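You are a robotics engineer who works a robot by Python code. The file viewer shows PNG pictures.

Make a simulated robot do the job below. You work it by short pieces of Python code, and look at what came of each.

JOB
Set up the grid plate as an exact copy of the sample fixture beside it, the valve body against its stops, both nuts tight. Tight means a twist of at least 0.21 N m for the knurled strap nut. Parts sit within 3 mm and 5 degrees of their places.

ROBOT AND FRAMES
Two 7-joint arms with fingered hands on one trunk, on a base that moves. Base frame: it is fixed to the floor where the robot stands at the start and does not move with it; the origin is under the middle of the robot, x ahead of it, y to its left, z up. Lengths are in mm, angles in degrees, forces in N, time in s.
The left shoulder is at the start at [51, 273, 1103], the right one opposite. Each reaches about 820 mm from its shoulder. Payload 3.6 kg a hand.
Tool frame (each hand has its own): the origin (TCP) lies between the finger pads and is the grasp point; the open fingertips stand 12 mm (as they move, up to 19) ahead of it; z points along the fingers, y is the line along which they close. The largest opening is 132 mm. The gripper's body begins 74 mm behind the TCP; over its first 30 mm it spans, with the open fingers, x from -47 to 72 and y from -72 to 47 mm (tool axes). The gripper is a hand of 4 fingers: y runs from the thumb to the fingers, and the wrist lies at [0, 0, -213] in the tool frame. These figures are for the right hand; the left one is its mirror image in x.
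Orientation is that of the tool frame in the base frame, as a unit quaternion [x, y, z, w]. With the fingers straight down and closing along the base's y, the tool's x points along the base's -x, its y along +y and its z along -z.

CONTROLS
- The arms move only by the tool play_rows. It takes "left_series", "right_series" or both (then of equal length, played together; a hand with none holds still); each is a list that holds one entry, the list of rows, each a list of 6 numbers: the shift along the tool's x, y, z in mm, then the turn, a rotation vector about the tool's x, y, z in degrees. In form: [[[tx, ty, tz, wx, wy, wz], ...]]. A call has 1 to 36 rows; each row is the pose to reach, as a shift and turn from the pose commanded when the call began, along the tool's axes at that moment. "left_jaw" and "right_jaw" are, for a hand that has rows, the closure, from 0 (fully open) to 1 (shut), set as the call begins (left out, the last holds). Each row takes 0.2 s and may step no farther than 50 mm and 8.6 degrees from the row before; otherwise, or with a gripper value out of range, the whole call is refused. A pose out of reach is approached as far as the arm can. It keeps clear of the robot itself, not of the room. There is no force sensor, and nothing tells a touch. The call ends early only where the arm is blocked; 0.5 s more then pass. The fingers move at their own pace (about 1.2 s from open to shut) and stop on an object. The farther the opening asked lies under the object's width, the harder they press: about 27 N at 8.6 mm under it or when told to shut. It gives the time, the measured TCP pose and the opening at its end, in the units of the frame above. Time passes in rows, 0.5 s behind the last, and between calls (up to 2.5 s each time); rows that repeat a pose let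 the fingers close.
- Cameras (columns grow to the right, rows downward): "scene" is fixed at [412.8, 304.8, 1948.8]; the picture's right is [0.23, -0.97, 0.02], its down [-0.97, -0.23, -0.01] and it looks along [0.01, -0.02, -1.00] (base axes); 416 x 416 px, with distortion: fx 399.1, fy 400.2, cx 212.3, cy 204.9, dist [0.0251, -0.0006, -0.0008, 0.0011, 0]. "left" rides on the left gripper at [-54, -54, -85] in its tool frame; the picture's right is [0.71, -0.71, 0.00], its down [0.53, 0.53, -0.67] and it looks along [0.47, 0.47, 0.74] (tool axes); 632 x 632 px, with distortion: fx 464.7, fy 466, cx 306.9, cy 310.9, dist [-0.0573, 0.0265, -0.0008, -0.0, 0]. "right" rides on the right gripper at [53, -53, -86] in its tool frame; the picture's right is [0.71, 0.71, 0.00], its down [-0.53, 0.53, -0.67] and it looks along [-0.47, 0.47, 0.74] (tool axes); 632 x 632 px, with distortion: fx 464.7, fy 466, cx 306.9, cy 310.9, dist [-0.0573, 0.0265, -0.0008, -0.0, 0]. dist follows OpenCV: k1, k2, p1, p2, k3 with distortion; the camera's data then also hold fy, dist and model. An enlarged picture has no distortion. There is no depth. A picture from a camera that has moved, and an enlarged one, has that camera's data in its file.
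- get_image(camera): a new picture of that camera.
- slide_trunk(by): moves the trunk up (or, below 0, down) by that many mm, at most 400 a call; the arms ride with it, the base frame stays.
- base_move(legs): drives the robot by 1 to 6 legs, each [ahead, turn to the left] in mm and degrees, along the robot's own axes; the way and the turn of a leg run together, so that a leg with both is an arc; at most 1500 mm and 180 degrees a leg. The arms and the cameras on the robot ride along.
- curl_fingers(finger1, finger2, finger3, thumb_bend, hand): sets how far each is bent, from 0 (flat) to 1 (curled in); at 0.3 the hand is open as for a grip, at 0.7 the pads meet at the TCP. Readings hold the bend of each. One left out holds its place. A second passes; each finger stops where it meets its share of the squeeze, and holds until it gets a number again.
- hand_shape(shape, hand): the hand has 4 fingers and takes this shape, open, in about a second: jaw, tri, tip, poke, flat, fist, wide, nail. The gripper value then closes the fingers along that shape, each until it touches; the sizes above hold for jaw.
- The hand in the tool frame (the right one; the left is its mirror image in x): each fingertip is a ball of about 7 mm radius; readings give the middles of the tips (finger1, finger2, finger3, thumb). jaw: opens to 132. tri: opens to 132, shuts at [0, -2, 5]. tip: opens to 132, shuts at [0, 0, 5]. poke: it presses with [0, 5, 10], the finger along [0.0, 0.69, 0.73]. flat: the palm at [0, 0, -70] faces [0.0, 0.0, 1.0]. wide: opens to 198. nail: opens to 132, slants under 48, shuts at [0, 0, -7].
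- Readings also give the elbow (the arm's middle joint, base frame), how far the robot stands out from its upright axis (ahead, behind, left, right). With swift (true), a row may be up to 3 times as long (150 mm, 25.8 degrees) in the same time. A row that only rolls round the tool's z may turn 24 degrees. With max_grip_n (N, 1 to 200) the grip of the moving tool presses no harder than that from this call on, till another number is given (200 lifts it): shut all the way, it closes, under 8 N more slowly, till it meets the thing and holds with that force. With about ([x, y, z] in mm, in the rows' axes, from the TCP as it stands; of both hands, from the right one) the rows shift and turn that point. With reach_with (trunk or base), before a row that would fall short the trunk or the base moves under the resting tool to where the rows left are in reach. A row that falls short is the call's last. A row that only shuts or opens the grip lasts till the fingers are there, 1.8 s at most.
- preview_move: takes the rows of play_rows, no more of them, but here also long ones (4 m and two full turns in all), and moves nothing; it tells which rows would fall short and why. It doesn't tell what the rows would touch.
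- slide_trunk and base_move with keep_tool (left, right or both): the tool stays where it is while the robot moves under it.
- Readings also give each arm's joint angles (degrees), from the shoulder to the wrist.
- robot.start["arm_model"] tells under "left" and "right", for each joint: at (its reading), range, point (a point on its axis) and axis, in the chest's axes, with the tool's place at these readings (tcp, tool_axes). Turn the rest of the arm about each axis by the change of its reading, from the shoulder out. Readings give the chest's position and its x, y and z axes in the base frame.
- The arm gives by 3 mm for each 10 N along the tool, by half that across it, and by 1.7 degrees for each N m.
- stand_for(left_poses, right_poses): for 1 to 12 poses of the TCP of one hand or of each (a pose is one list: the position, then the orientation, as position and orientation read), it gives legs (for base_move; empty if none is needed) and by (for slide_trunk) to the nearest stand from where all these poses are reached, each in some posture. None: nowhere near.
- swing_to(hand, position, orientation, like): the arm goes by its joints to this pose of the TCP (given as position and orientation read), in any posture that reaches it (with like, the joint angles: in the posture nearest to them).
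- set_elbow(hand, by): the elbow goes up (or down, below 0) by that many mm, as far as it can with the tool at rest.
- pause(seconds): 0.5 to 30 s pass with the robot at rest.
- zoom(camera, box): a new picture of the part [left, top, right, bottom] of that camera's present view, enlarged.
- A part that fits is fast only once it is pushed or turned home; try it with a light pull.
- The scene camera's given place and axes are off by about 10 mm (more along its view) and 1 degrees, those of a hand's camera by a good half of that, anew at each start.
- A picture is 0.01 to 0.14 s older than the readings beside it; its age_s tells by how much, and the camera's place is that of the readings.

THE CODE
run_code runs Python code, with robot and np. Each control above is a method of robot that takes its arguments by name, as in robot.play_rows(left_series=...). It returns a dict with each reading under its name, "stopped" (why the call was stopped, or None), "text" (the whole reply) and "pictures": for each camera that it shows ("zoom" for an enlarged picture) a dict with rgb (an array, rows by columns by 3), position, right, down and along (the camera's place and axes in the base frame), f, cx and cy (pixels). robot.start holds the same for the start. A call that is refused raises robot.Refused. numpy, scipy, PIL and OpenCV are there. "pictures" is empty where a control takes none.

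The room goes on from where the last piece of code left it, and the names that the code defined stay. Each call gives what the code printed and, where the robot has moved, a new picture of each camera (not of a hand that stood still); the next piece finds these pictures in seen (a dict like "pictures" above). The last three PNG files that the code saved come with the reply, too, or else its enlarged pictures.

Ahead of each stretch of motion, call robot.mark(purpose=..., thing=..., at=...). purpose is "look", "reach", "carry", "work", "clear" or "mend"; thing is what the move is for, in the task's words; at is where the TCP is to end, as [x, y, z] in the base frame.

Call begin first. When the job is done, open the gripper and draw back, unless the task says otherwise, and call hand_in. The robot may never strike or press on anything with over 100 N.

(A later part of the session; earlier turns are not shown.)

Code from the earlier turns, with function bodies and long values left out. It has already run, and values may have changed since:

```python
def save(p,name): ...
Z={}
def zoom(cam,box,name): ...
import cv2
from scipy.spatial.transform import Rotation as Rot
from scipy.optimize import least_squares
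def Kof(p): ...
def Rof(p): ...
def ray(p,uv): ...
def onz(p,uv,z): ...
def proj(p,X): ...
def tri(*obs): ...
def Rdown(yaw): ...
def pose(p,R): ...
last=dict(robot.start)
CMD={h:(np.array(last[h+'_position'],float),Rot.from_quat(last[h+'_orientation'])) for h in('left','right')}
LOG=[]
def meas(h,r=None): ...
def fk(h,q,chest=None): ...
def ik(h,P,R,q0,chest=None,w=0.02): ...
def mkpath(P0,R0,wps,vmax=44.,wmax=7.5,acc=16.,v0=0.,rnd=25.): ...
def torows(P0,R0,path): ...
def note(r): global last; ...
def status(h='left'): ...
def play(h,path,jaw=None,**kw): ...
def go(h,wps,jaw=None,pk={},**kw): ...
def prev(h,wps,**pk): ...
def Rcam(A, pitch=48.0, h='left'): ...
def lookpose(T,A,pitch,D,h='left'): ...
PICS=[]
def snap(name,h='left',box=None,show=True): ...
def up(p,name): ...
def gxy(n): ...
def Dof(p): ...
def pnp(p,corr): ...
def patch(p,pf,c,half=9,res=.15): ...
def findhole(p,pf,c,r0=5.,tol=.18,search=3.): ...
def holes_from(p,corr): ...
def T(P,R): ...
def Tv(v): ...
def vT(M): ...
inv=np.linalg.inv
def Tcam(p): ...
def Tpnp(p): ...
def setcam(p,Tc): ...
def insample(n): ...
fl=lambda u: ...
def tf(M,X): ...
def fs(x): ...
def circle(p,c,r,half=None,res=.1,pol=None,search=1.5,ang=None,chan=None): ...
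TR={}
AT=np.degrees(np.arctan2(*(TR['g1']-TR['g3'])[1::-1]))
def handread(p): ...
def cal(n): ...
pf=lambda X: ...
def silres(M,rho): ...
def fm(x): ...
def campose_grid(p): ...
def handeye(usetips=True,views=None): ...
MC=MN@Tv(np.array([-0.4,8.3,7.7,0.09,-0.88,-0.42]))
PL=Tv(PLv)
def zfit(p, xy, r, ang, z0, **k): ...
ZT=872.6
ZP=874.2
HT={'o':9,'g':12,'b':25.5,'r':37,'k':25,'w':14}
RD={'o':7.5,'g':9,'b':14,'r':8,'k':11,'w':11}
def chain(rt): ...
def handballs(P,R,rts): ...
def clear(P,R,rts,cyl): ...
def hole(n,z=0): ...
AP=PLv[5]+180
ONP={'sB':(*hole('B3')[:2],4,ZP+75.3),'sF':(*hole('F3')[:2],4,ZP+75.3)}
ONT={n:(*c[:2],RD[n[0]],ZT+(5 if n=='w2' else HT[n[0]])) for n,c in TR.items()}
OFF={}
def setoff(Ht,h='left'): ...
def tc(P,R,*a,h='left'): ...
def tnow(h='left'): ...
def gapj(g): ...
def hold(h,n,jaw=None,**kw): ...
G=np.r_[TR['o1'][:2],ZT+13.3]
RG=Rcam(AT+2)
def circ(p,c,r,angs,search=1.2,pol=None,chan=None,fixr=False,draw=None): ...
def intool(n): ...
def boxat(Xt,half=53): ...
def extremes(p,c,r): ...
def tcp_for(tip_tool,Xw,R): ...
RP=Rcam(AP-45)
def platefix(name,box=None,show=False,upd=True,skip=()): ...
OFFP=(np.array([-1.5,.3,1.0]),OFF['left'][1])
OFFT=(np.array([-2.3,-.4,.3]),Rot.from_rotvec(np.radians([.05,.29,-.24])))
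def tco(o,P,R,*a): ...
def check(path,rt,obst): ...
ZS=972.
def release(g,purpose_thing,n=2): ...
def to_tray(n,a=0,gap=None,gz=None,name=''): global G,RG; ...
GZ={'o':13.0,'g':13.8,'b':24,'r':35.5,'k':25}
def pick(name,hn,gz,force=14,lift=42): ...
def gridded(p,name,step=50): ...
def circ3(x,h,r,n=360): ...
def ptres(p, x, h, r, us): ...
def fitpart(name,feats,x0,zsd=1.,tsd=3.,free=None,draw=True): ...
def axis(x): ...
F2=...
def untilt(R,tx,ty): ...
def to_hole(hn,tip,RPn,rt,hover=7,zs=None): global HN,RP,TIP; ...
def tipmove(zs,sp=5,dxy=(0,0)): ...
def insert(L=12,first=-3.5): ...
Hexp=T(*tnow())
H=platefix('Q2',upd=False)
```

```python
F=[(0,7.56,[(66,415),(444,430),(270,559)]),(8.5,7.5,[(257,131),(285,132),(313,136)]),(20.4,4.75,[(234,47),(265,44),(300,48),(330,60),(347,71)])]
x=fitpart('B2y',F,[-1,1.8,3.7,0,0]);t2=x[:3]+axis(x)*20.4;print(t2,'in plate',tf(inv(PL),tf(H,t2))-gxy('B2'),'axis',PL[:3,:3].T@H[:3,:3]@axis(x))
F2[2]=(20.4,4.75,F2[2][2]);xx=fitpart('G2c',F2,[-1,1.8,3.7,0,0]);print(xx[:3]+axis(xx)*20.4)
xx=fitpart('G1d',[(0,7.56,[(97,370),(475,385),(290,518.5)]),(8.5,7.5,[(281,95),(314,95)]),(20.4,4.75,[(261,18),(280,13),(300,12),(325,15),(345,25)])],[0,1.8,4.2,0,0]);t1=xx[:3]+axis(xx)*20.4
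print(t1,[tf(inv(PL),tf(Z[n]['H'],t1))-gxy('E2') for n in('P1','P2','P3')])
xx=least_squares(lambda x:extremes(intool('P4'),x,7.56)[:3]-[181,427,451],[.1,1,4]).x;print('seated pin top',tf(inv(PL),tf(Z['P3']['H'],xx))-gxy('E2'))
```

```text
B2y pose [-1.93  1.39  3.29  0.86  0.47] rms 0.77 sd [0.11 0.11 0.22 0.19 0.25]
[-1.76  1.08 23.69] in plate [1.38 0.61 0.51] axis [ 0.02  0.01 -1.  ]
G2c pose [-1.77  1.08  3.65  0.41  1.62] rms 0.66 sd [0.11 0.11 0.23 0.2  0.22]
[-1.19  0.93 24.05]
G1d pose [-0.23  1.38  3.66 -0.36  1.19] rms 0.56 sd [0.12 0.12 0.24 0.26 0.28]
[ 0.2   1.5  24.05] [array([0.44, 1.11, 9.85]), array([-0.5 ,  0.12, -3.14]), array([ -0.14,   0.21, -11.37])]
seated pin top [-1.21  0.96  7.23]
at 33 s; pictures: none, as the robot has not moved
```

```python
TIP=np.array([-1.7,1.08,24.0]);RP=untilt(Rcam(AP),.6,.6)
robot.mark(purpose='mend',thing='orange pin into hole B2',at=[float(x) for x in hole('B2',13)])
o,dv=tipmove([1.8],sp=4,dxy=(-.6,0))
snap('B2x',box=boxat([0,0,10.5]))
```

```text
left t 33.8 stopped None P [323.5 597.3 900.5] meas-cmd [-2.28 -0.63  1.73] rot [ 0.1   0.13 -0.02] gap 11.0 q [85.3, 116.5, -95.7, 104.1, -74.9, 74.1, -119.9]
QB2 ['C1', 'C2', 'C3', 'C4'] rms 1.16 vs read [-0.5  -0.19  0.56 -0.07 -0.07  0.02] sd [0.05 0.05 0.08]
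tip off hole [ 1.24 -0.97  1.81] dev [ 1.92 -1.11 -0.  ]
at 34 s; pictures: scene, B2x.png
```

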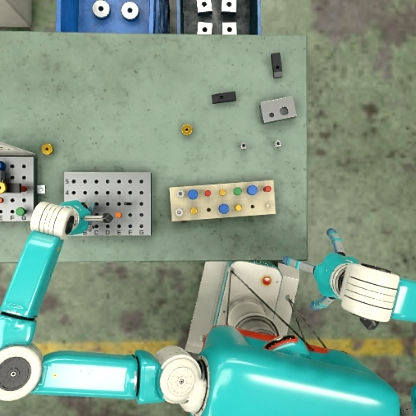

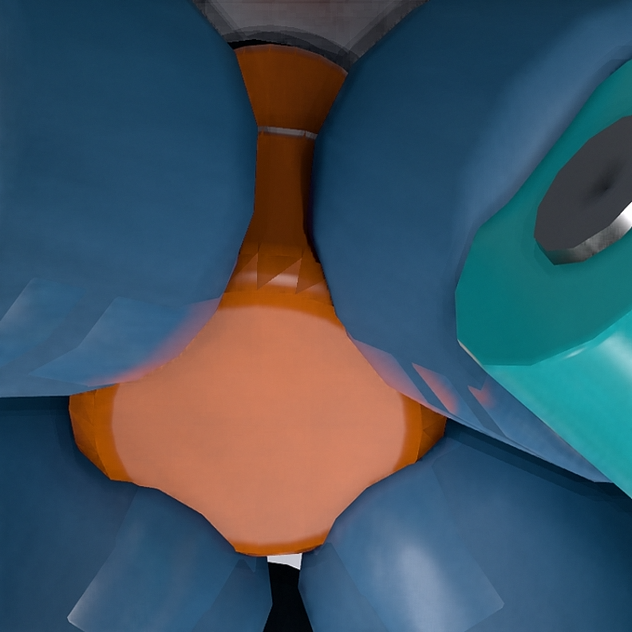

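```python
def jac(h,q):
    P,R,_=fk(h,q);J=np.zeros((6,7))
    for i in range(7):
        d=np.array(q,float);d[i]+=.01;p,r,_=fk(h,d);J[:3,i]=(p-P)/.01;J[3:,i]=np.degrees((r*R.inv()).as_rotvec())/.01
    return J
for r in LOG:
    q=r['left_joint angles'];P,R=meas('left',r);p,rr,_=fk('left',q,(np.array(r['chest position']),np.array(r['chest axes']).T))
    print(r['time'],q,P,'fk-meas',p-P,r['chest position'],r['chest axes'][0],r['robot x, y, heading'])
print(jac('left',last['left_joint angles']))
for p in PICS:
    if 'H' in p:
        Pc,Rc=p['cmd'];H=p['H'];print(p['name'],Pc,H[:3,3]-Pc,np.degrees((Rot.from_matrix(H[:3,:3])*Rc.inv()).as_rotvec()))
print(last['text'])
```

```text
1.9 [105.4, 111.2, -85.3, 112.7, -69.4, 100.5, -98.9] [ 334.2  489.3 1034. ] fk-meas [0.02 0.63 1.71] [15.3, 0.3, 1072.7] [0.998, -0.0001, -0.0633] [-0.4, 1.1, 0.2]
4.8 [99.5, 115.1, -96.6, 75.2, -81.8, 91.5, -166.3] [ 309.5  734.6 1006. ] fk-meas [-0.63  0.5   0.46] [15.2, 0.4, 1072.8] [0.998, -0.0001, -0.0632] [-0.4, 1.1, 0.2]
6.8 [98.9, 139.2, -99.5, 118.9, -108.0, 68.7, -164.0] [272.5 695.4 980.2] fk-meas [ 0.17 -0.77  1.29] [14.0, 0.1, 1073.3] [0.9981, -0.0001, -0.0624] [-0.4, 1.1, 0.2]
10.2 [102.8, 76.5, -90.4, 116.6, -73.1, 80.3, -59.6] [413.6 277.4 941.8] fk-meas [-1.09  0.81  1.57] [13.1, 0.1, 1073.0] [0.998, -0.0001, -0.0631] [-0.4, 1.1, 0.2]
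11.5 [96.6, 74.6, -92.8, 117.8, -80.1, 74.2, -55.3] [415.9 278.8 886.5] fk-meas [-2.16  0.47  0.66] [13.2, 0.0, 1073.0] [0.998, 0.0, -0.0632] [-0.4, 1.1, 0.2]
12.8 [96.7, 74.6, -92.7, 117.9, -80.1, 74.2, -55.2] [415.8 278.3 886.6] fk-meas [-1.88  0.13  1.55] [13.3, 0.0, 1073.0] [0.998, 0.0, -0.0633] [-0.4, 1.1, 0.2]
14.4 [102.7, 76.5, -90.8, 116.5, -73.6, 79.8, -57.4] [416.4 279.1 939.4] fk-meas [-1.82  0.35  1.09] [13.3, 0.1, 1072.7] [0.998, 0.0, -0.0634] [-0.4, 1.1, 0.2]
17.2 [86.5, 110.5, -90.4, 114.2, -76.4, 77.0, -147.2] [347.5 510.  907.1] fk-meas [-1.2   0.07  2.8 ] [13.2, 0.1, 1072.7] [0.998, -0.0001, -0.0633] [-0.4, 1.1, 0.2]
18.3 [85.0, 110.2, -91.3, 114.6, -77.4, 74.8, -147.5] [345.8 511.6 894.8] fk-meas [-1.24 -0.79  1.89] [13.1, 0.0, 1072.7] [0.998, 0.0, -0.0632] [-0.4, 1.1, 0.2]
19.4 [84.0, 109.7, -91.7, 114.6, -78.0, 73.4, -147.3] [347.1 510.5 885.4] fk-meas [-2.09  0.07  3.38] [12.8, -0.1, 1072.8] [0.998, 0.0, -0.0629] [-0.4, 1.1, 0.2]
20.8 [84.0, 109.8, -91.7, 114.8, -78.1, 73.3, -147.2] [346.9 510.1 885.4] fk-meas [-2.13  0.05  3.38] [12.9, -0.2, 1072.8] [0.998, 0.0, -0.063] [-0.4, 1.1, 0.2]
24.3 [101.3, 53.2, -92.8, 104.7, -77.4, 73.9, -48.5] [453.  163.3 886.5] fk-meas [-0.24 -0.51  1.61] [14.2, -0.2, 1072.2] [0.998, -0.0001, -0.0637] [-0.4, 1.1, 0.2]
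24.9 [101.3, 53.5, -92.9, 105.5, -77.6, 74.1, -48.4] [448.7 165.  885.3] fk-meas [ 0.78 -0.28  1.94] [14.4, -0.3, 1072.2] [0.998, -0.0001, -0.0639] [-0.4, 1.1, 0.2]
25.8 [101.4, 53.6, -92.8, 105.5, -77.5, 74.1, -48.3] [450.4 164.4 886.5] fk-meas [-0.98  0.18  2.38] [13.9, -0.2, 1072.2] [0.998, -0.0001, -0.0634] [-0.4, 1.1, 0.2]
27.2 [104.5, 55.5, -90.1, 104.9, -73.5, 78.4, -49.9] [450.7 167.1 927.5] fk-meas [-0.88 -0.04  1.82] [14.4, -0.1, 1072.2] [0.998, -0.0001, -0.0639] [-0.4, 1.1, 0.2]
30.9 [86.1, 116.6, -95.9, 102.7, -73.5, 74.8, -121.7] [325.5 600.6 905.2] fk-meas [-1.01 -0.61  1.78] [14.1, -0.1, 1071.8] [0.998, -0.0001, -0.0638] [-0.4, 1.1, 0.2]
32.0 [85.3, 116.4, -96.4, 103.4, -73.8, 73.1, -121.2] [324.8 597.  898.3] fk-meas [-0.35  0.32  1.54] [13.7, -0.6, 1071.9] [0.998, 0.0, -0.0633] [-0.4, 1.1, 0.2]
32.9 [85.3, 116.5, -96.3, 103.3, -73.7, 73.2, -121.4] [324.6 597.4 898.5] fk-meas [-0.22  0.63  1.96] [13.9, -0.5, 1071.8] [0.998, 0.0, -0.0636] [-0.4, 1.1, 0.2]
33.8 [85.3, 116.5, -95.7, 104.1, -74.9, 74.1, -119.9] [323.5 597.3 900.5] fk-meas [-0.18  0.03  1.63] [14.0, -0.2, 1071.8] [0.998, -0.0001, -0.0637] [-0.4, 1.1, 0.2]
[[ 4.81 -4.33  4.81 -0.99 -0.11 -3.71 -0.  ]
 [-1.55  4.9  -1.01 -5.8  -3.57  0.12  0.  ]
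 [ 4.71  2.18  5.2  -1.46 -0.03 -0.07 -0.  ]
 [-0.02  0.14  0.14 -0.24 -0.97  0.03 -0.02]
 [-0.96 -0.29 -0.94  0.28  0.03  1.   -0.01]
 [-0.3   0.95 -0.31 -0.93  0.26  0.01  1.  ]]
P1 [348.72 510.73 907.06] [-1.3  -0.1   1.05] [-0.    0.28  0.04]
P2 [347.65 510.62 893.65] [-1.4   0.69  1.47] [ 0.03  0.32 -0.16]
P3 [347.75 510.23 884.65] [-1.33  0.75  2.23] [ 0.03  0.3  -0.11]
PB2 [326.6  598.55 904.16] [-1.2  1.5  1.2] [-0.15  0.26 -0.11]
QB2 [326.3  597.35 893.46] [-0.94  0.33  4.67] [-0.16 -0.03 -0.25]
Q2 [326.   598.61 894.96] [-0.76 -0.6   3.37] [-0.22  0.05 -0.28]
QB2 [325.78 597.93 898.77] [-1.84 -0.62  1.2 ] [ 0.11 -0.01 -0.  ]
time: 33.8
left_position: [323.5, 597.3, 900.5]
left_orientation: [0.273, 0.962, 0.006, 0.007]
left_finger_gap: 11.0
left_shape: jaw
left_bend: [0.67, 0.67, 0.69, 0.67]
left_fingertips: [[-12.7, -0.5, 4.3], [0.0, 12.0, 5.0], [10.2, 0.7, 4.2], [1.0, -9.4, 4.5]]
left_joint angles: [85.3, 116.5, -95.7, 104.1, -74.9, 74.1, -119.9]
left_elbow: [38.5, 573.5, 1179.8]
right_position: [351.9, 38.3, 1171.4]
right_orientation: [0.0, 1.0, 0.0, -0.001]
right_finger_gap: 131.9
right_shape: jaw
right_bend: [0.3, 0.3, 0.3, 0.3]
right_fingertips: [[71.7, -0.6, 5.0], [-0.5, 72.4, 4.5], [-71.7, -0.6, 5.0], [0.4, -72.9, 5.9]]
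right_joint angles: [121.8, 20.5, -52.6, 72.1, 112.9, -115.3, -1.3]
right_elbow: [317.0, -216.0, 1256.5]
left joints allow a turn about the tool's z of: [50.0, -290.0]
trunk travel left (down, up): [-349.0, 327.0]
robot x, y, heading: [-0.4, 1.1, 0.2]
stands out: [432.0, 255.0, 658.0, 344.0]
chest position: [14.0, -0.2, 1071.8]
chest axes: [[0.998, -0.0001, -0.0637], [0.0001, 1.0, 0.0], [0.0637, 0.0, 0.998]]
at 34 s; pictures: none, as the robot has not moved
```

```python
def step(z,sp=4,gain=1.,dxy=(0,0)):
    # move the tip to height z over the hole, correcting the last measured sideways error; no turn
    H=LASTH[0];Pc,Rc=CMD['left'];d=hole(HN,z)+PL[:3,:3]@np.r_[dxy,0]-tf(H,TIP);d[:2]*=gain
    wp=[(Pc+d,Rc,sp,0)]
    if d[2]<-3.5: wp=[(Pc+d*[1,1,.45],Rc,sp,0)]+wp
    go('left',wp)
    Hn=platefix('Q'+HN,upd=False)
    if Hn is None:Hn=handread(Z['Q'+HN])
    LASTH[0]=Hn;o=tf(inv(PL),tf(Hn,TIP))-gxy(HN);print('   tip off hole',o,'asked z',z);return o
LASTH=[Z['QB2']['H']]
o=step(.7)
```

```text
left t 34.5 stopped None P [324.  600.3 899. ] meas-cmd [-2.44  0.94  1.34] rot [ 0.1   0.13 -0.02] gap 11.1 q [85.1, 116.2, -95.9, 103.5, -74.8, 73.8, -120.3]
QB2 ['C1', 'C2', 'C3', 'C4'] rms 0.8 vs read [-0.71  0.5   0.05 -0.09 -0.09 -0.04] sd [0.05 0.05 0.1 ]
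   tip off hole [-0.77  0.66  0.28] asked z 0.7
at 34 s; pictures: scene
```

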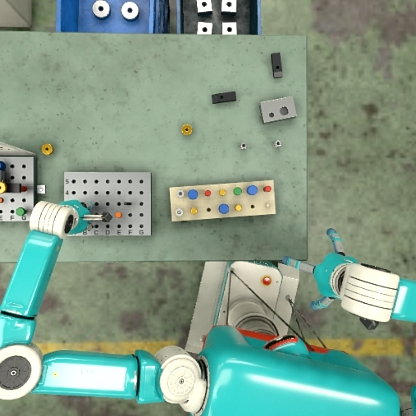

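```python
o=step(-2.5,gain=.55,sp=2)
```

```text
left t 35.4 stopped None P [322.3 598.8 896.2] meas-cmd [-3.88 -0.06  1.33] rot [ 0.1   0.13 -0.02] gap 10.5 q [84.9, 116.2, -96.1, 103.8, -74.9, 73.3, -120.1]
QB2 ['C1', 'C2', 'C3'] rms 0.87 vs read [-0.56  1.    0.32 -0.03 -0.02  0.02] sd [0.04 0.04 0.07]
   tip off hole [-0.2  -0.28 -2.29] asked z -2.5
at 35 s; pictures: scene
```

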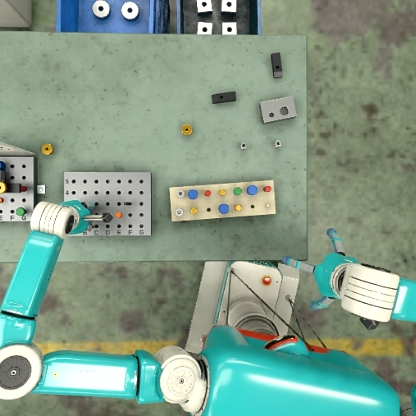

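```python
robot.mark(purpose='work',thing='orange pin home in B2',at=[float(x) for x in hole('B2',12)])
o=step(-13,gain=0,sp=5)
snap('B2w',box=boxat([0,0,10.5]))
```

```text
left t 36.5 stopped None P [323.7 598.  887.4] meas-cmd [-2.48 -0.86  3.24] rot [ 0.18 -0.01 -0.02] gap 11.3 q [83.9, 115.7, -96.8, 103.9, -75.2, 71.6, -120.0]
QB2 ['C1', 'C2', 'C3'] rms 0.32 vs read [ 0.17  0.25 -0.1   0.01  0.01 -0.03] sd [0.02 0.02 0.07]
   tip off hole [ -0.     0.06 -10.99] asked z -13
at 36 s; pictures: scene, left, B2w.png
```

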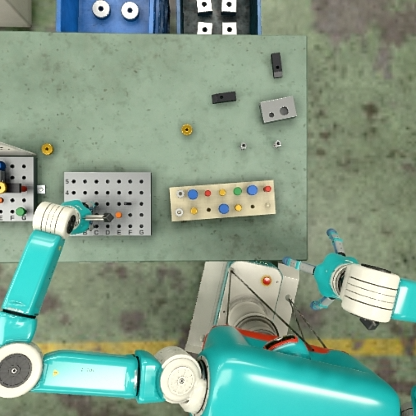

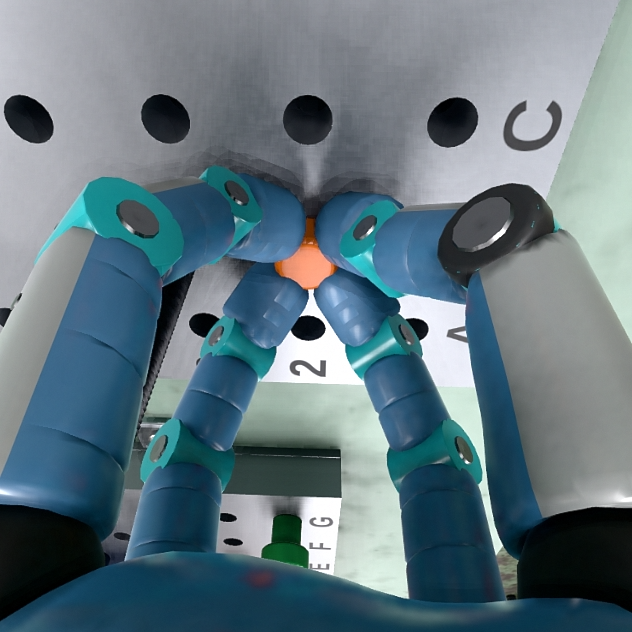

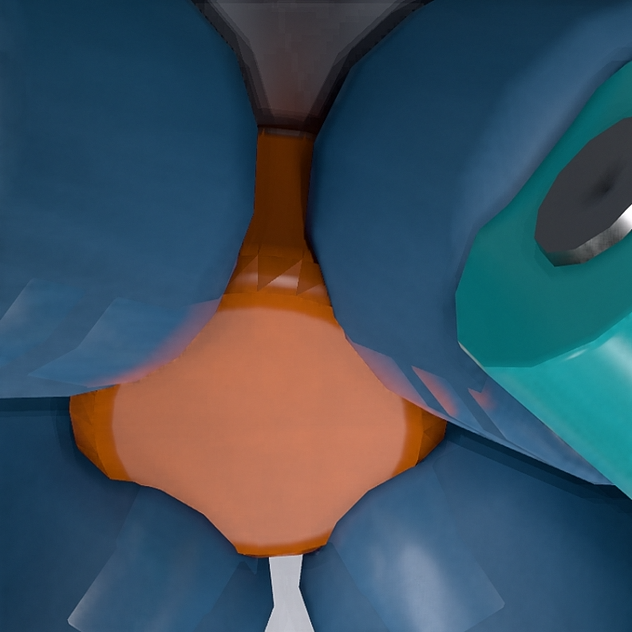

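```python
def readfix(h='left'):
    p=snap('_r',h,show=False);H=handread(p);PICS.pop();return H
def to_tray(n,a=0,gap=None,gz=None,name='',up=None):
    global G,RG
    k=n[0];G=np.r_[TR[n][:2],ZT+(gz or GZ[k])];RG=Rcam(AT+a);Pn,Rn=tnow();gap=gap or 2*RD[k]+7.5
    up=up or max(HT[k]+13.5+3-(gz or GZ[k]),12)
    wp=[tc(np.r_[Pn[:2],ZS+4],Rn,None,22),tco(OFFT,np.r_[G[:2],max(G[2]+62,955)],RG,None,30),tco(OFFT,G+[0,0,up],RG,30)]
    path=mkpath(*CMD['left'],wp);ob={**ONP,**{m:v for m,v in ONT.items() if m!=n}}
    check(path,gap/2+6.5,ob)
    robot.mark(purpose='reach',thing=name,at=[float(x) for x in G])
    if abs(gap-last['left_finger_gap'])<3.2: play('left',path)
    else:
        play('left',path[:5]);play('left',path[5:],gapj(gap))
    H=readfix();setoff(H);Pc,Rc=CMD['left'];d=G-H[:3,3];print('correction',d);d[:2]*=.85
    go('left',[(Pc+d*[1,1,.4],Rc,10,0),(Pc+d,Rc,8)])
    H=readfix();setoff(H);print('at grasp, off',H[:3,3]-G);ONT.pop(n,None)
ONP['B2']=(*hole('B2')[:2],7.5,ZP+9)
OFFT=(np.array([-1.9,-.7,.7]),Rot.from_rotvec(np.radians([0,.2,-.15])));OFFP=(np.array([-1.5,.5,1.2]),Rot.from_rotvec(np.radians([0,.2,-.05])))
release(24.5,'orange pin in B2')
snap('B2v',box=boxat([0,0,10.5]))
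to_tray('g1',gap=25.5,name='gold pad')
snap('g1a',box=boxat([0,0,6]))
```

```text
left t 38.2 stopped None P [325.  598.6 885.1] meas-cmd [-1.18 -0.26  0.94] rot [ 0.1   0.13 -0.02] gap 25.0 q [83.8, 115.7, -96.9, 103.9, -75.2, 71.3, -120.0]
clearance [6.3, 8.3, 11.4, 16.9, 26.7, 7.6, 10.8, 42.0, 56.3, 44.3, 28.8, 10.2, 6.4] (6.3, 'B2')
left t 41.3 stopped None P [403.5 319.2 900.3] meas-cmd [-2.57  1.05 -0.1 ] rot [ 0.06 -0.05 -0.26] gap 24.4 q [92.1, 82.5, -86.4, 119.9, -79.7, 78.2, -62.7]
offset [-2.36  0.63  0.58] [ 0.03 -0.02 -0.22]
correction [  0.46  -1.33 -14.58]
left t 42.2 stopped None P [403.2 316.3 886.6] meas-cmd [-3.26 -0.72  0.78] rot [ 0.08  0.06 -0.26] gap 24.4 q [90.5, 81.6, -87.0, 120.0, -81.5, 76.7, -62.0]
offset [-2.42 -0.39  0.73] [ 0.05  0.1  -0.28]
at grasp, off [-0.13 -0.82  0.14]
at 42 s; pictures: scene, left, B2v.png, g1a.png
```

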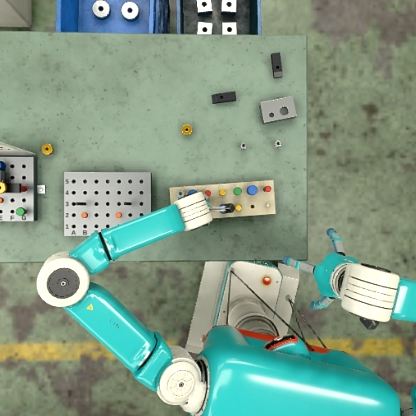

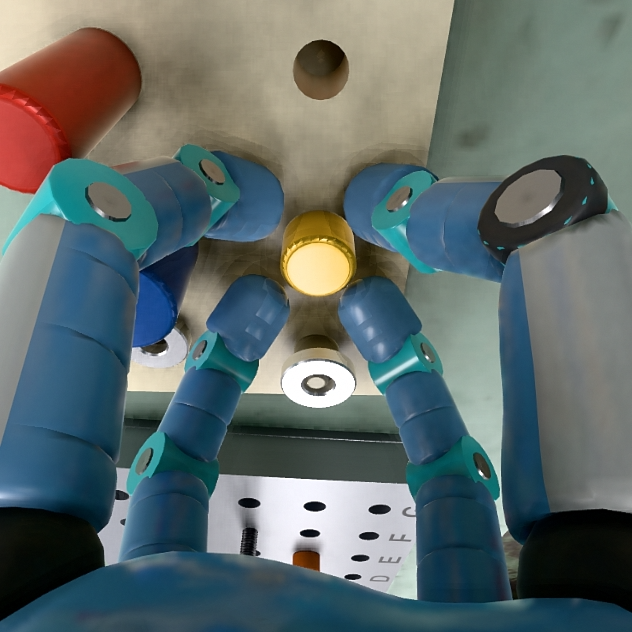

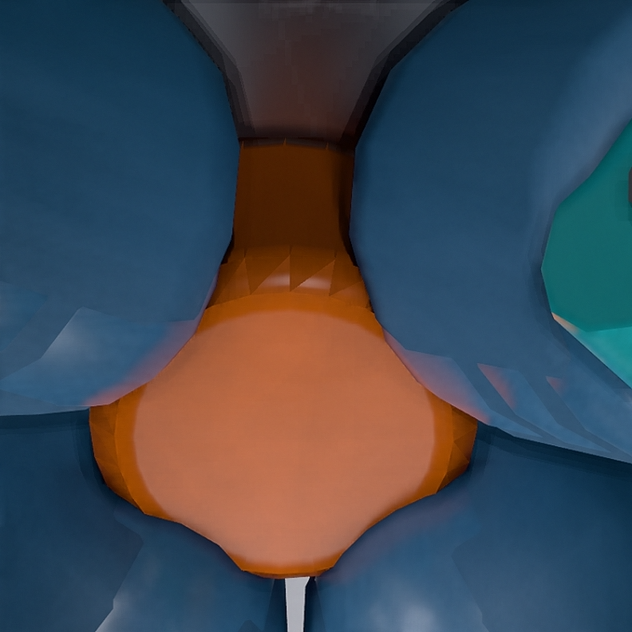

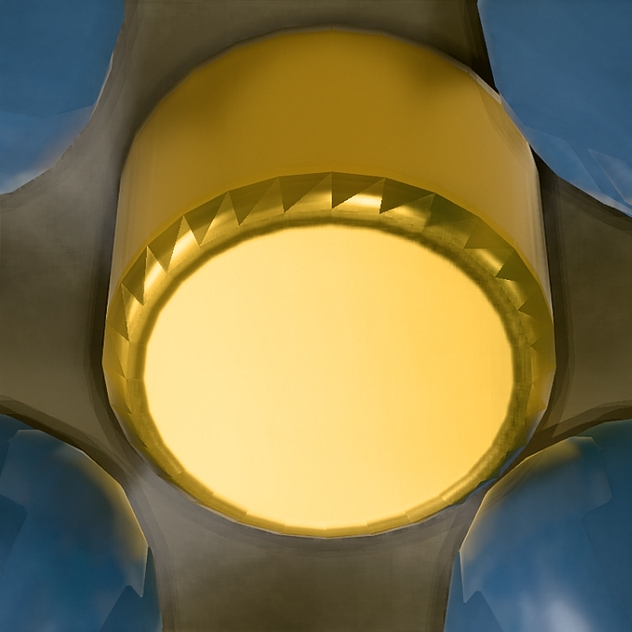

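```python
def calpart(name,L,Rr,far,near,ztop,r0):
    p=intool(name)
    s=least_squares(lambda x:extremes(p,[x[0],x[1],ztop],x[2])[:3]-[L,Rr,far],[.1,.1,r0]);c=np.r_[s.x[:2],ztop]
    h=least_squares(lambda h:extremes(p,c+[0,0,h[0]],r0)[3]-near,[10.]).x[0];print('centre',c,'r',s.x[2],'base h',h);return c,s.x[2],h
calpart('g1a',104,554,537,27,13.9-11.4,9)
pick('gold pad','C3',13.8)
snap('g1b',box=boxat([0,0,9.5],56))
```

```text
centre [ 0.18 -0.56  2.5 ] r 8.801502525906368 base h 10.357608146590946
left t 43.4 stopped None P [403.3 315.8 886.6] meas-cmd [-3.16 -1.22  0.78] rot [-0.05 -0.02 -0.26] gap 13.0 q [90.5, 81.6, -86.9, 120.0, -81.5, 76.7, -62.0]
left t 44.7 stopped None P [406.  317.2 927.9] meas-cmd [-0.59 -0.64  0.23] rot [0.16 0.07 0.19] gap 12.2 q [94.2, 83.0, -83.9, 118.8, -76.6, 81.8, -63.0]
[[-11.7, -0.2, 5.1], [0.3, 13.5, 5.0], [13.9, 0.2, 4.9], [-0.5, -11.6, 4.1]] centre 1.1000000000000005 0.9500000000000002
at 45 s; pictures: scene, left, g1b.png
```

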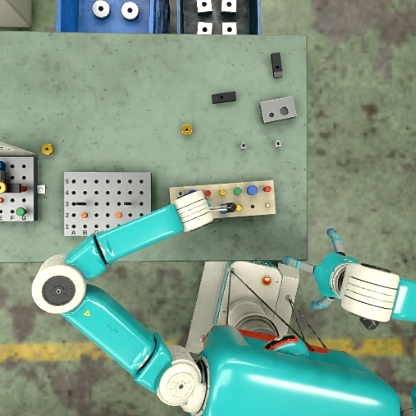

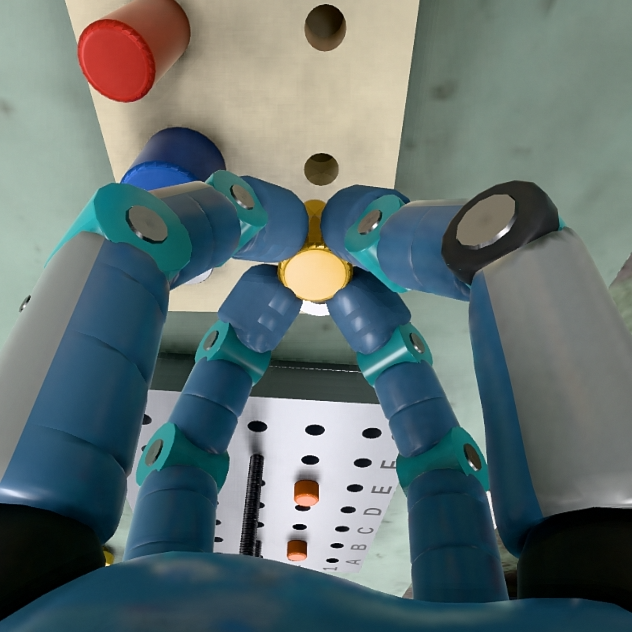

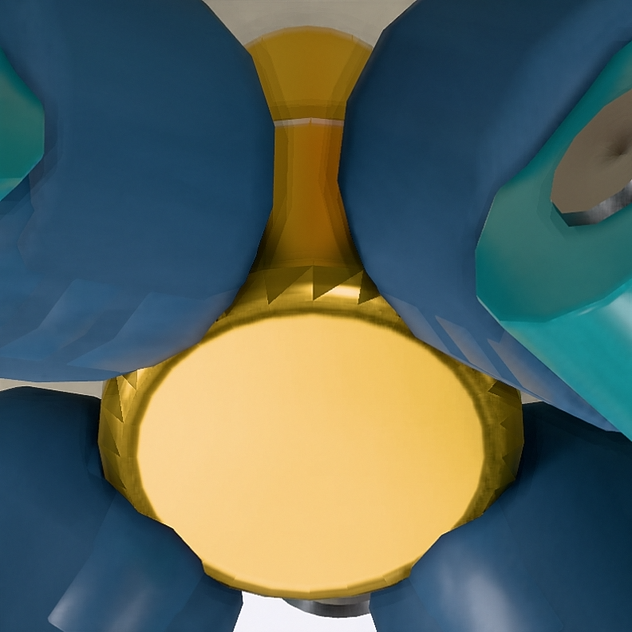

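```python
def calpart2(name,L,Rr,far,near,ztop):
    p=intool(name)
    s=least_squares(lambda x:extremes(p,[x[0],x[1],ztop],x[2])[:3]-[L,Rr,far],[.1,.1,9]);c=np.r_[s.x[:2],ztop]
    h=least_squares(lambda h:extremes(p,c+[0,0,h[0]],s.x[2]-.06)[3]-near,[10.]).x[0];print('centre',c,'r',s.x[2],'base h',h);return c,s.x[2],h
for zt in(2.5,3.5):calpart2('g1a',104,554,537,27,zt)
Fg=[(0,8.85,[(98,440),(524,440),(310,598)]),(10.85,8.79,[(275,123),(310,120),(343,122)]),(26,4.75,[(245,45),(275,30),(308,26),(345,32),(372,45)])]
x=fitpart('g1b',Fg,[1,1,3,0,0],tsd=1.2,free=(2,))
for h in(25.9,26.9,27.9):
    Fg[2]=(h,4.75,Fg[2][2]);x=fitpart('g1b',Fg,[1,1,3,0,0]);print(x[:3]+axis(x)*h)
```

```text
centre [ 0.18 -0.56  2.5 ] r 8.801502525906368 base h 10.810322091862389
centre [ 0.72 -0.05  3.5 ] r 8.902279479196112 base h 10.932896812420209
g1b pose [ 0.83  1.05  2.34  0.21 -0.95 25.77  4.91] rms 0.57 sd [0.11 0.11 0.23 0.78 0.8  0.67 0.2 ]
g1b pose [ 0.85  1.06  2.32  0.44 -1.19] rms 0.58 sd [0.11 0.1  0.21 0.16 0.17]
[ 0.31  0.87 28.21]
g1b pose [ 0.78  0.99  2.44 -0.73  0.02] rms 0.72 sd [0.11 0.11 0.21 0.16 0.16]
[ 0.78  1.34 29.33]
g1b pose [ 0.68  0.9   2.5  -1.78  1.1 ] rms 0.86 sd [0.11 0.11 0.21 0.15 0.15]
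[ 1.22  1.77 30.38]
at 45 s; pictures: none, as the robot has not moved
```

```python
def place(hn,tip,R,rt,L,zs=None,hover=7):
    H=to_hole(hn,tip,R,rt,hover=hover,zs=zs);LASTH[0]=H
    print('final clearance',clear(tcp_for(TIP,hole(hn,-L),RP),RP,rt+4,ONP))
    return finish(L)
def finish(L):
    o=step(1.3,gain=.75,sp=4)
    e=np.hypot(*o[:2])
    if e>1.1: o=step(.8,gain=.6,sp=2);e=np.hypot(*o[:2])
    o=step(-2.2,gain=.6 if e>.3 else 0,sp=2.5)
    if o[2]>-1.2: print('NOT IN');return False
    o=step(-L-1.2,gain=0,sp=6);return True
ok=place('C3',[.3,.85,28.2],untilt(Rcam(AP),.4,-1.1),13,15)
snap('g1c',box=boxat([0,0,9.5],56))
```

```text
clearance [117.8, 105.3, 82.6, 47.1, 16.8, 10.9, 32.5, 24.2, 11.6, 8.9, 8.9, 8.9] (8.9, 'sB')
left t 47.6 stopped None P [362.7 574.3 908.2] meas-cmd [-2.1  -0.47  0.02] rot [0.02 0.28 0.04] gap 12.3 q [78.8, 108.6, -85.1, 100.5, -75.1, 78.7, -114.5]
PC3 ['D1', 'D2', 'D3', 'D4', 'D5'] rms 0.55 vs read [-0.54  0.16 -0.15 -0.03 -0.03  0.  ] sd [0.05 0.06 0.06]
offset [-1.62 -0.47  0.8 ] [0.02 0.25 0.09]
tip off hole [ 0.91 -0.37  6.6 ]
final clearance (2.0, 'B2')
left t 48.5 stopped None P [363.9 576.6 905.4] meas-cmd [-1.02  1.1   2.52] rot [0.1  0.14 0.04] gap 12.3 q [78.4, 108.5, -85.4, 100.2, -75.1, 77.9, -114.8]
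QC3 ['D1', 'D2', 'D3', 'D4', 'D5'] rms 0.78 vs read [ 0.97 -0.87 -0.06 -0.03 -0.03 -0.02] sd [0.05 0.05 0.07]
   tip off hole [-0.4   0.29  3.23] asked z 1.3
left t 49.6 stopped None P [364.8 576.3 903.7] meas-cmd [-0.    1.08  6.25] rot [ 0.29 -0.04  0.15] gap 13.0 q [78.2, 108.5, -85.3, 100.4, -75.4, 77.6, -114.6]
QC3 ['D1', 'D2', 'D3', 'D4', 'D5'] rms 0.94 vs read [-0.36 -0.27 -0.09 -0.05 -0.06 -0.02] sd [0.05 0.05 0.07]
   tip off hole [0.16 0.81 2.48] asked z -2.2
NOT IN
at 50 s; pictures: scene, left, g1c.png
```

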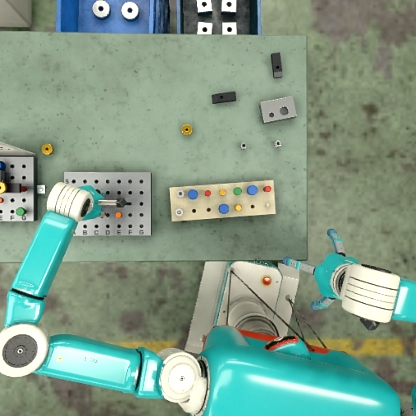

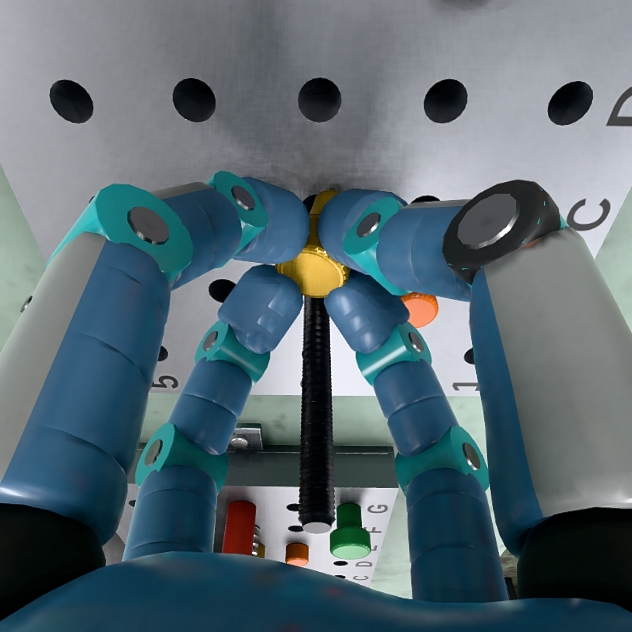

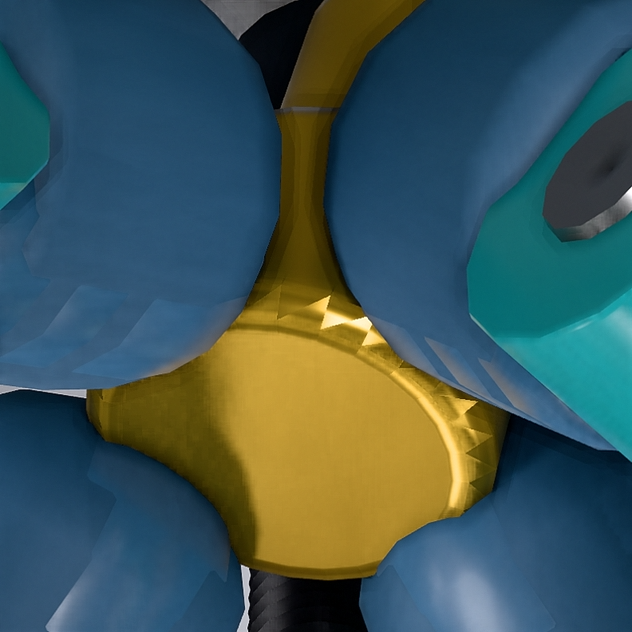

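```python
p=snap('g1d',box=[262,175,392,305])
p=snap('g1e',box=[280,165,360,245])
print(last['left_fingertips'])
```

```text
[[-11.3, 0.4, 5.2], [0.2, 13.6, 4.2], [13.9, 0.2, 4.9], [-0.4, -11.3, 4.8]]
at 50 s; pictures: g1d.png, g1e.png
```

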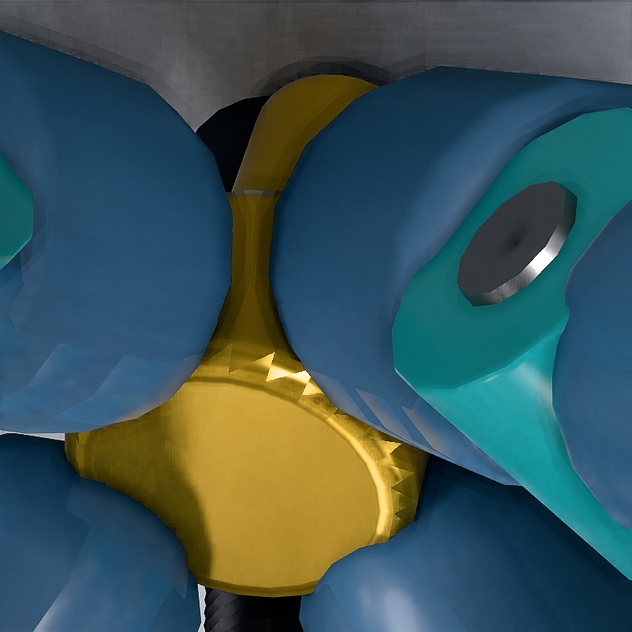

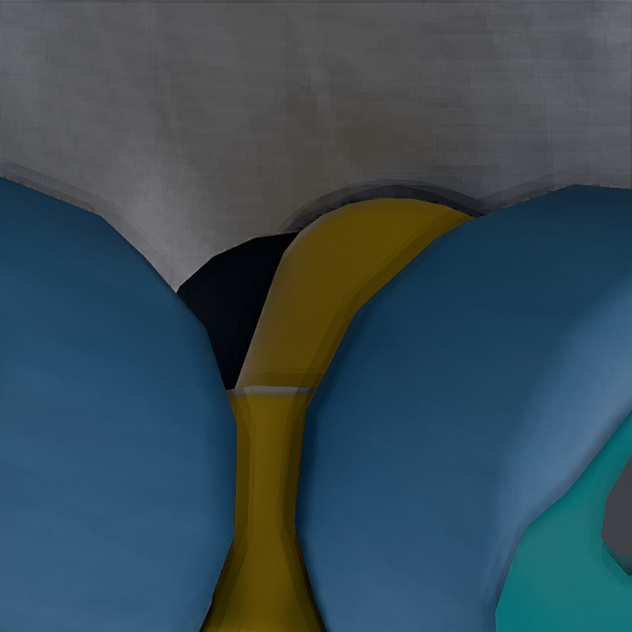

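```python
pa=intool('g1a');s=least_squares(lambda x:extremes(pa,[.45,-.3,x[0]],x[1])-[145,514,528,225],[2.3,7.2]);print('flat face',s.x,s.fun)
cv=lambda us:[(87.5+.6154*u,-48.6+.6154*v) for u,v in us]
Ft=[(0,8.85,[(65,447),(270,595)]),(-.65,7.22,[(190,381),(240,385),(290,403),(340,437),(375,485),(378,520),(300,585),(250,586),(205,580)]),(10.85,8.79,[(232,193),(278,193)]),(28,4.75,cv([(300,232),(330,212),(360,201),(390,198),(430,202),(470,216),(283,255)]))]
H=Z['QC3']['H']
def rep(x,h,r):
    c=tf(inv(PL),tf(H,circ3(x,h,r)))-gxy('C3');print('h',h,'tip centre',c.mean(0),'lowest',c[c[:,2].argmin()],'tool tip',x[:3]+axis(x)*h)
x=fitpart('g1d',Ft,[0,1,2.5,8,8],tsd=30,free=(3,))
for h in(26,27,28,29,30):
    Ft[3]=(h,4.75,Ft[3][2]);x=fitpart('g1d',Ft,[0,1,2.5,8,8],tsd=30);rep(x,h,4.75)
Fg=[(0,8.85,[(98,440),(524,440),(310,598)]),(-.65,7.22,[(137,455),(484,455),(310,314),(310,590)]),(10.85,8.79,[(275,123),(310,120),(343,122)]),(26,4.75,[(245,45),(275,30),(308,26),(345,32),(372,45)])]
x=fitpart('g1b',Fg,[1,1,3,0,0],tsd=20,free=(3,))
print('hole outline in g1e',extremes(setcam(Z['g1e'],H@MC),hole('C3'),5.04))
```

```text
flat face [1.83 7.27] [-2.33  0.95 -2.13  1.95]
g1d pose [ 0.3   2.01  2.56 16.68  1.69 25.24  5.  ] rms 1.08 sd [0.11 0.11 0.22 0.29 0.26 0.27 0.16]
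g1d pose [ 0.5   2.23  2.95 15.91  1.66] rms 1.27 sd [0.09 0.08 0.17 0.13 0.12]
h 26 tip centre [ 3.57 -3.91  2.67] lowest [ 0.92 -0.17  1.41] tool tip [ 1.24 -4.89 27.95]
g1d pose [ 0.89  2.67  3.74 14.81  2.28] rms 2.07 sd [0.09 0.08 0.17 0.13 0.12]
h 27 tip centre [ 2.56 -3.95  0.81] lowest [ 0.1  -0.06 -0.37] tool tip [ 1.95 -4.23 29.83]
g1d pose [ 1.24  3.05  4.45 13.76  2.87] rms 3.04 sd [0.09 0.09 0.17 0.13 0.11]
h 28 tip centre [ 1.6  -3.99 -0.95] lowest [-0.66  0.04 -2.07] tool tip [ 2.63 -3.6  31.61]
g1d pose [ 1.55  3.4   5.09 12.76  3.45] rms 3.99 sd [0.1  0.09 0.18 0.12 0.11]
h 29 tip centre [ 0.68 -4.03 -2.64] lowest [-1.3   0.16 -3.69] tool tip [ 3.28 -3.   33.32]
g1d pose [ 1.82  3.71  5.65 11.8   3.99] rms 4.88 sd [0.1  0.09 0.18 0.12 0.11]
h 30 tip centre [-0.2  -4.06 -4.25] lowest [-1.88  0.27 -5.24] tool tip [ 3.89 -2.42 34.95]
g1b pose [ 0.66  0.9   1.7   1.11 -1.85 25.2   4.85] rms 1.38 sd [0.08 0.08 0.17 0.25 0.25 0.41 0.2 ]
hole outline in g1e [154.59 437.81 480.39 231.76]
at 50 s; pictures: none, as the robot has not moved
```

```python
ps=[p for p in PICS if p['name'] in('PC3','QC3')]
ims=[cv2.resize(p['rgb'][170:320,255:375],None,fx=4,fy=4,interpolation=cv2.INTER_CUBIC) for p in ps]
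for p,im in zip(ps,ims):
    q=setcam(p,p['H']@MC);t=np.linspace(0,6.28,40)
    for u in proj(q,hole('C3')+5.04*np.c_[np.cos(t),np.sin(t),0*t]):cv2.circle(im,(int((u[0]-255+.5)*4),int((u[1]-170+.5)*4)),1,(255,0,255),-1)
save(np.hstack(ims),'cmp.png')
save(cv2.resize(Z['sP']['rgb'],None,fx=2.2,fy=2.2,interpolation=cv2.INTER_CUBIC),'sPbig.png')
print([list(r['pictures']) for r in LOG[-8:]])
```

```text
[[], [], [], [], [], [], [], []]
at 50 s; pictures: cmp.png, sPbig.png
```

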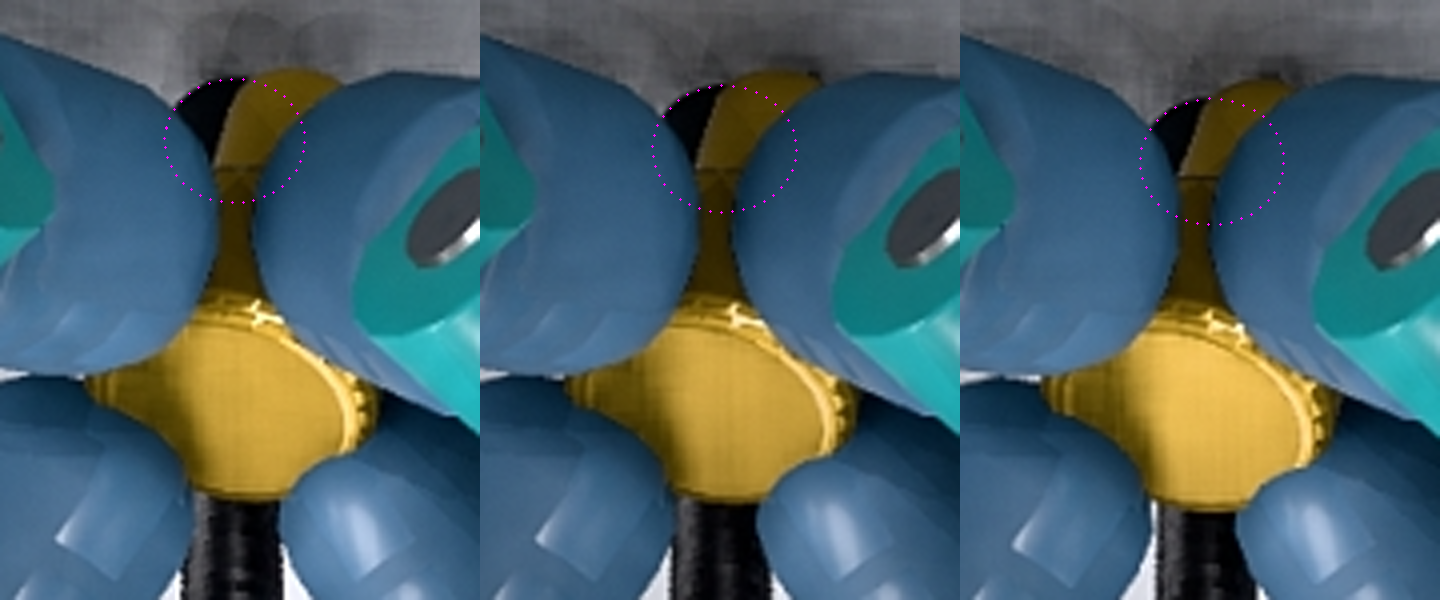

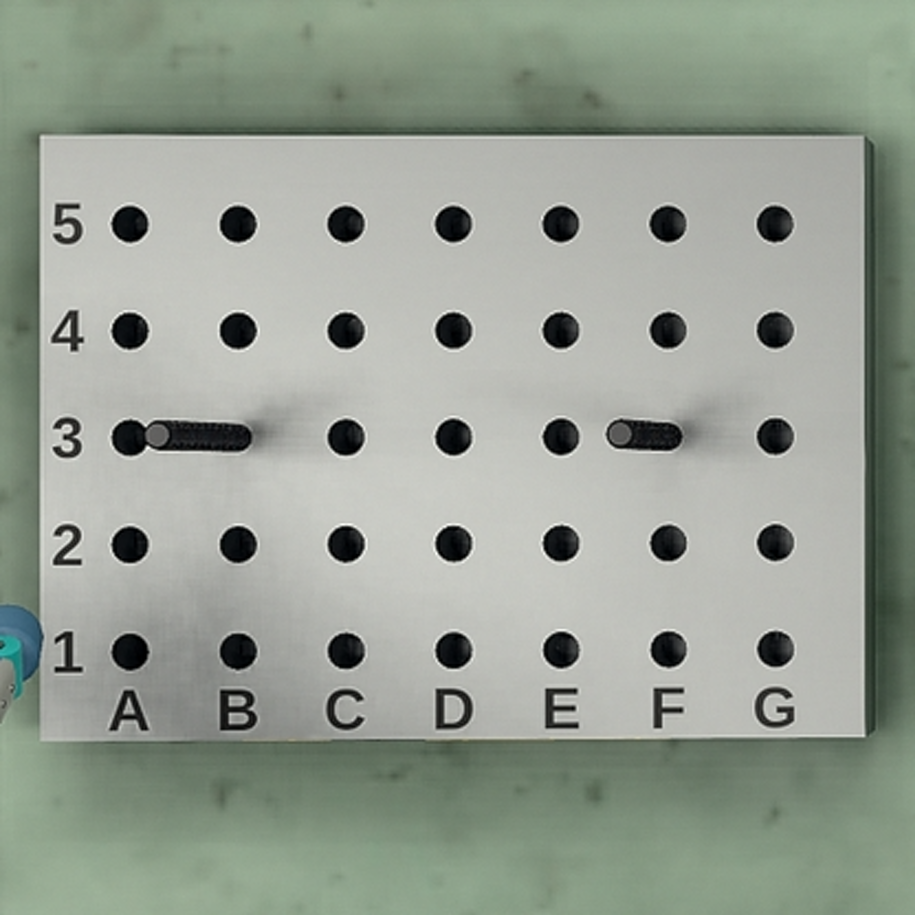

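```python
x=fitpart('g1d',Ft,[0,1,2.5,8,8],tsd=30,free=(3,))
TIP=x[:3]+axis(x)*27;print(TIP)
for a in(-10,0,10,20):
    Rr=untilt(Rcam(AP+a),x[3]-1,x[4]);print(a,[clear(tcp_for(TIP,hole('C3',z),Rr),Rr,15,ONP) for z in(6,-6,-10)],handballs(tcp_for(TIP,hole('C3',-10),Rr),Rr,13)[:,2].min()-8-ZP)
RP=untilt(Rcam(AP),x[3]-1,x[4]);prev('left',[tc(tcp_for(TIP,hole('C3',7),RP),RP)])
```

```text
g1d pose [ 0.3   2.01  2.56 16.68  1.69 25.24  5.  ] rms 1.08 sd [0.11 0.11 0.22 0.29 0.26 0.27 0.16]
[ 1.09 -5.74 28.41]
-10 [(6.4, 'sB'), (6.4, 'sB'), (5.7, 'B2')] 2.0631277782939605
0 [(8.2, 'sB'), (5.6, 'sB'), (5.2, 'sB')] 2.0631277782939605
10 [(3.2, 'sB'), (1.3, 'sB'), (1.0, 'sF')] 2.0631277782939605
20 [(-1.9, 'sB'), (-3.0, 'sB'), (-3.4, 'sB')] 2.0631277782939605
5 rows; every row is in reach
left fingertips at the last pose, as now bent (base frame): [[372.0, 570.0, 906.0], [370.0, 588.0, 910.0], [351.0, 584.0, 905.0], [357.0, 567.0, 903.0]]
at 50 s; pictures: scene
```

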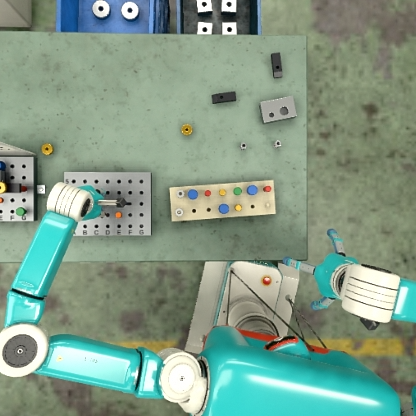

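```python
robot.mark(purpose='mend',thing='gold pad, tilted in the grip, into hole C3',at=[float(v) for v in tcp_for(TIP,hole('C3',-10),RP)])
Pc,Rc=CMD['left']
go('left',[(Pc+[0,0,11],Rc,8,3),tc(tcp_for(TIP,hole('C3',7),RP),RP,25)])
H=platefix('PC3');LASTH[0]=H;print(tf(inv(PL),tf(H,TIP))-gxy('C3'))
p=snap('g1f',box=[262,175,392,305])
```

```text
left t 51.3 stopped None P [362.5 574.2 910.5] meas-cmd [-1.33 -0.92  1.17] rot [-0.26  0.17 -0.02] gap 12.5 q [77.0, 114.9, -84.0, 115.0, -90.9, 68.9, -102.1]
PC3 ['C5', 'D2', 'D3', 'D4', 'D5'] rms 0.89 vs read [ 0.51 -1.19  0.37 -0.04 -0.08  0.09] sd [0.05 0.02 0.06]
offset [-1.36 -0.84  0.73] [-0.26  0.04 -0.18]
[0.58 0.25 6.92]
at 51 s; pictures: scene, left, g1f.png
```

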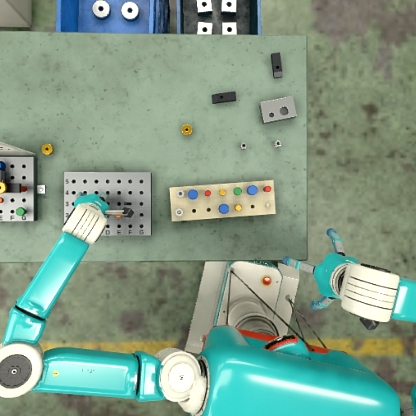

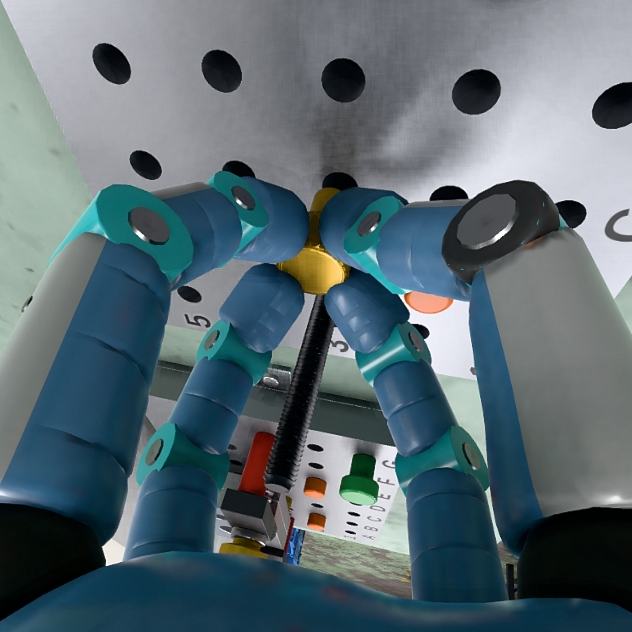

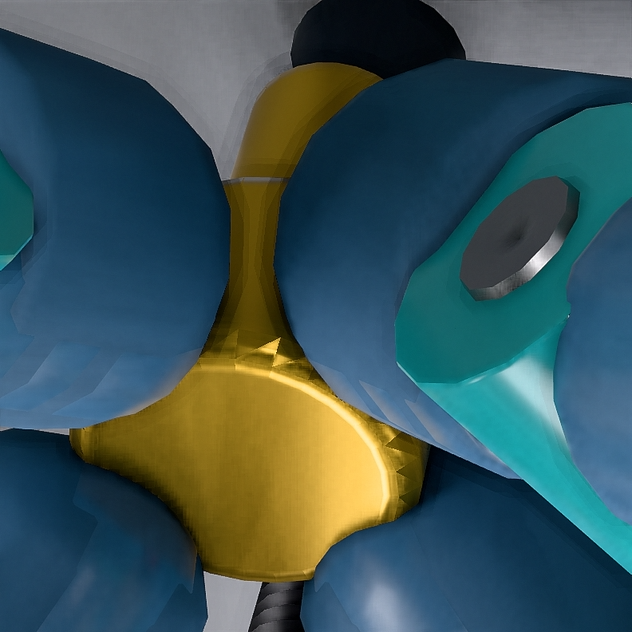

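```python
Ft=[(0,8.85,[(69,435),(275,581)]),(-.65,7.22,[(195,366),(245,369),(295,387),(345,420),(380,468),(383,505)]),(10.85,8.79,[(226,181),(289,181)]),(25.3,4.9,[(272,83),(292,69),(310,64),(330,62.5),(355,66),(380,77),(260,97)])]
x=fitpart('g1f',Ft,[0,1,3.3,8,8],zsd=.2,tsd=30,free=(3,))
x=fitpart('g1f',Ft,[0,1,3.3,8,8],zsd=.2,tsd=30)
TIP=x[:3]+axis(x)*25.3;print(TIP,tf(inv(PL),tf(H,TIP))-gxy('C3'),PL[:3,:3].T@H[:3,:3]@axis(x))
o=step(3.5,gain=.75,sp=4)
```

```text
g1f pose [ 0.31  1.68  3.52 16.34  0.98 24.96  4.96] rms 0.67 sd [0.08 0.08 0.16 0.31 0.26 0.26 0.16]
g1f pose [ 0.35  1.74  3.58 15.93  1.12] rms 0.78 sd [0.08 0.07 0.16 0.14 0.12]
[ 0.84 -5.21 27.91] [0.48 0.68 7.56] [ 0.02  0.01 -1.  ]
left t 52.0 stopped None P [361.4 574.5 906.8] meas-cmd [-1.85 -0.86  1.53] rot [-0.38  0.1  -0.18] gap 12.6 q [76.6, 115.0, -84.3, 115.2, -91.2, 68.2, -102.1]
QC3 ['C5', 'D2', 'D3', 'D4', 'D5'] rms 0.71 vs read [ 0.89  0.01  0.61 -0.06 -0.04 -0.01] sd [0.04 0.02 0.05]
   tip off hole [-0.58 -0.51  3.78] asked z 3.5
at 52 s; pictures: scene, left
```

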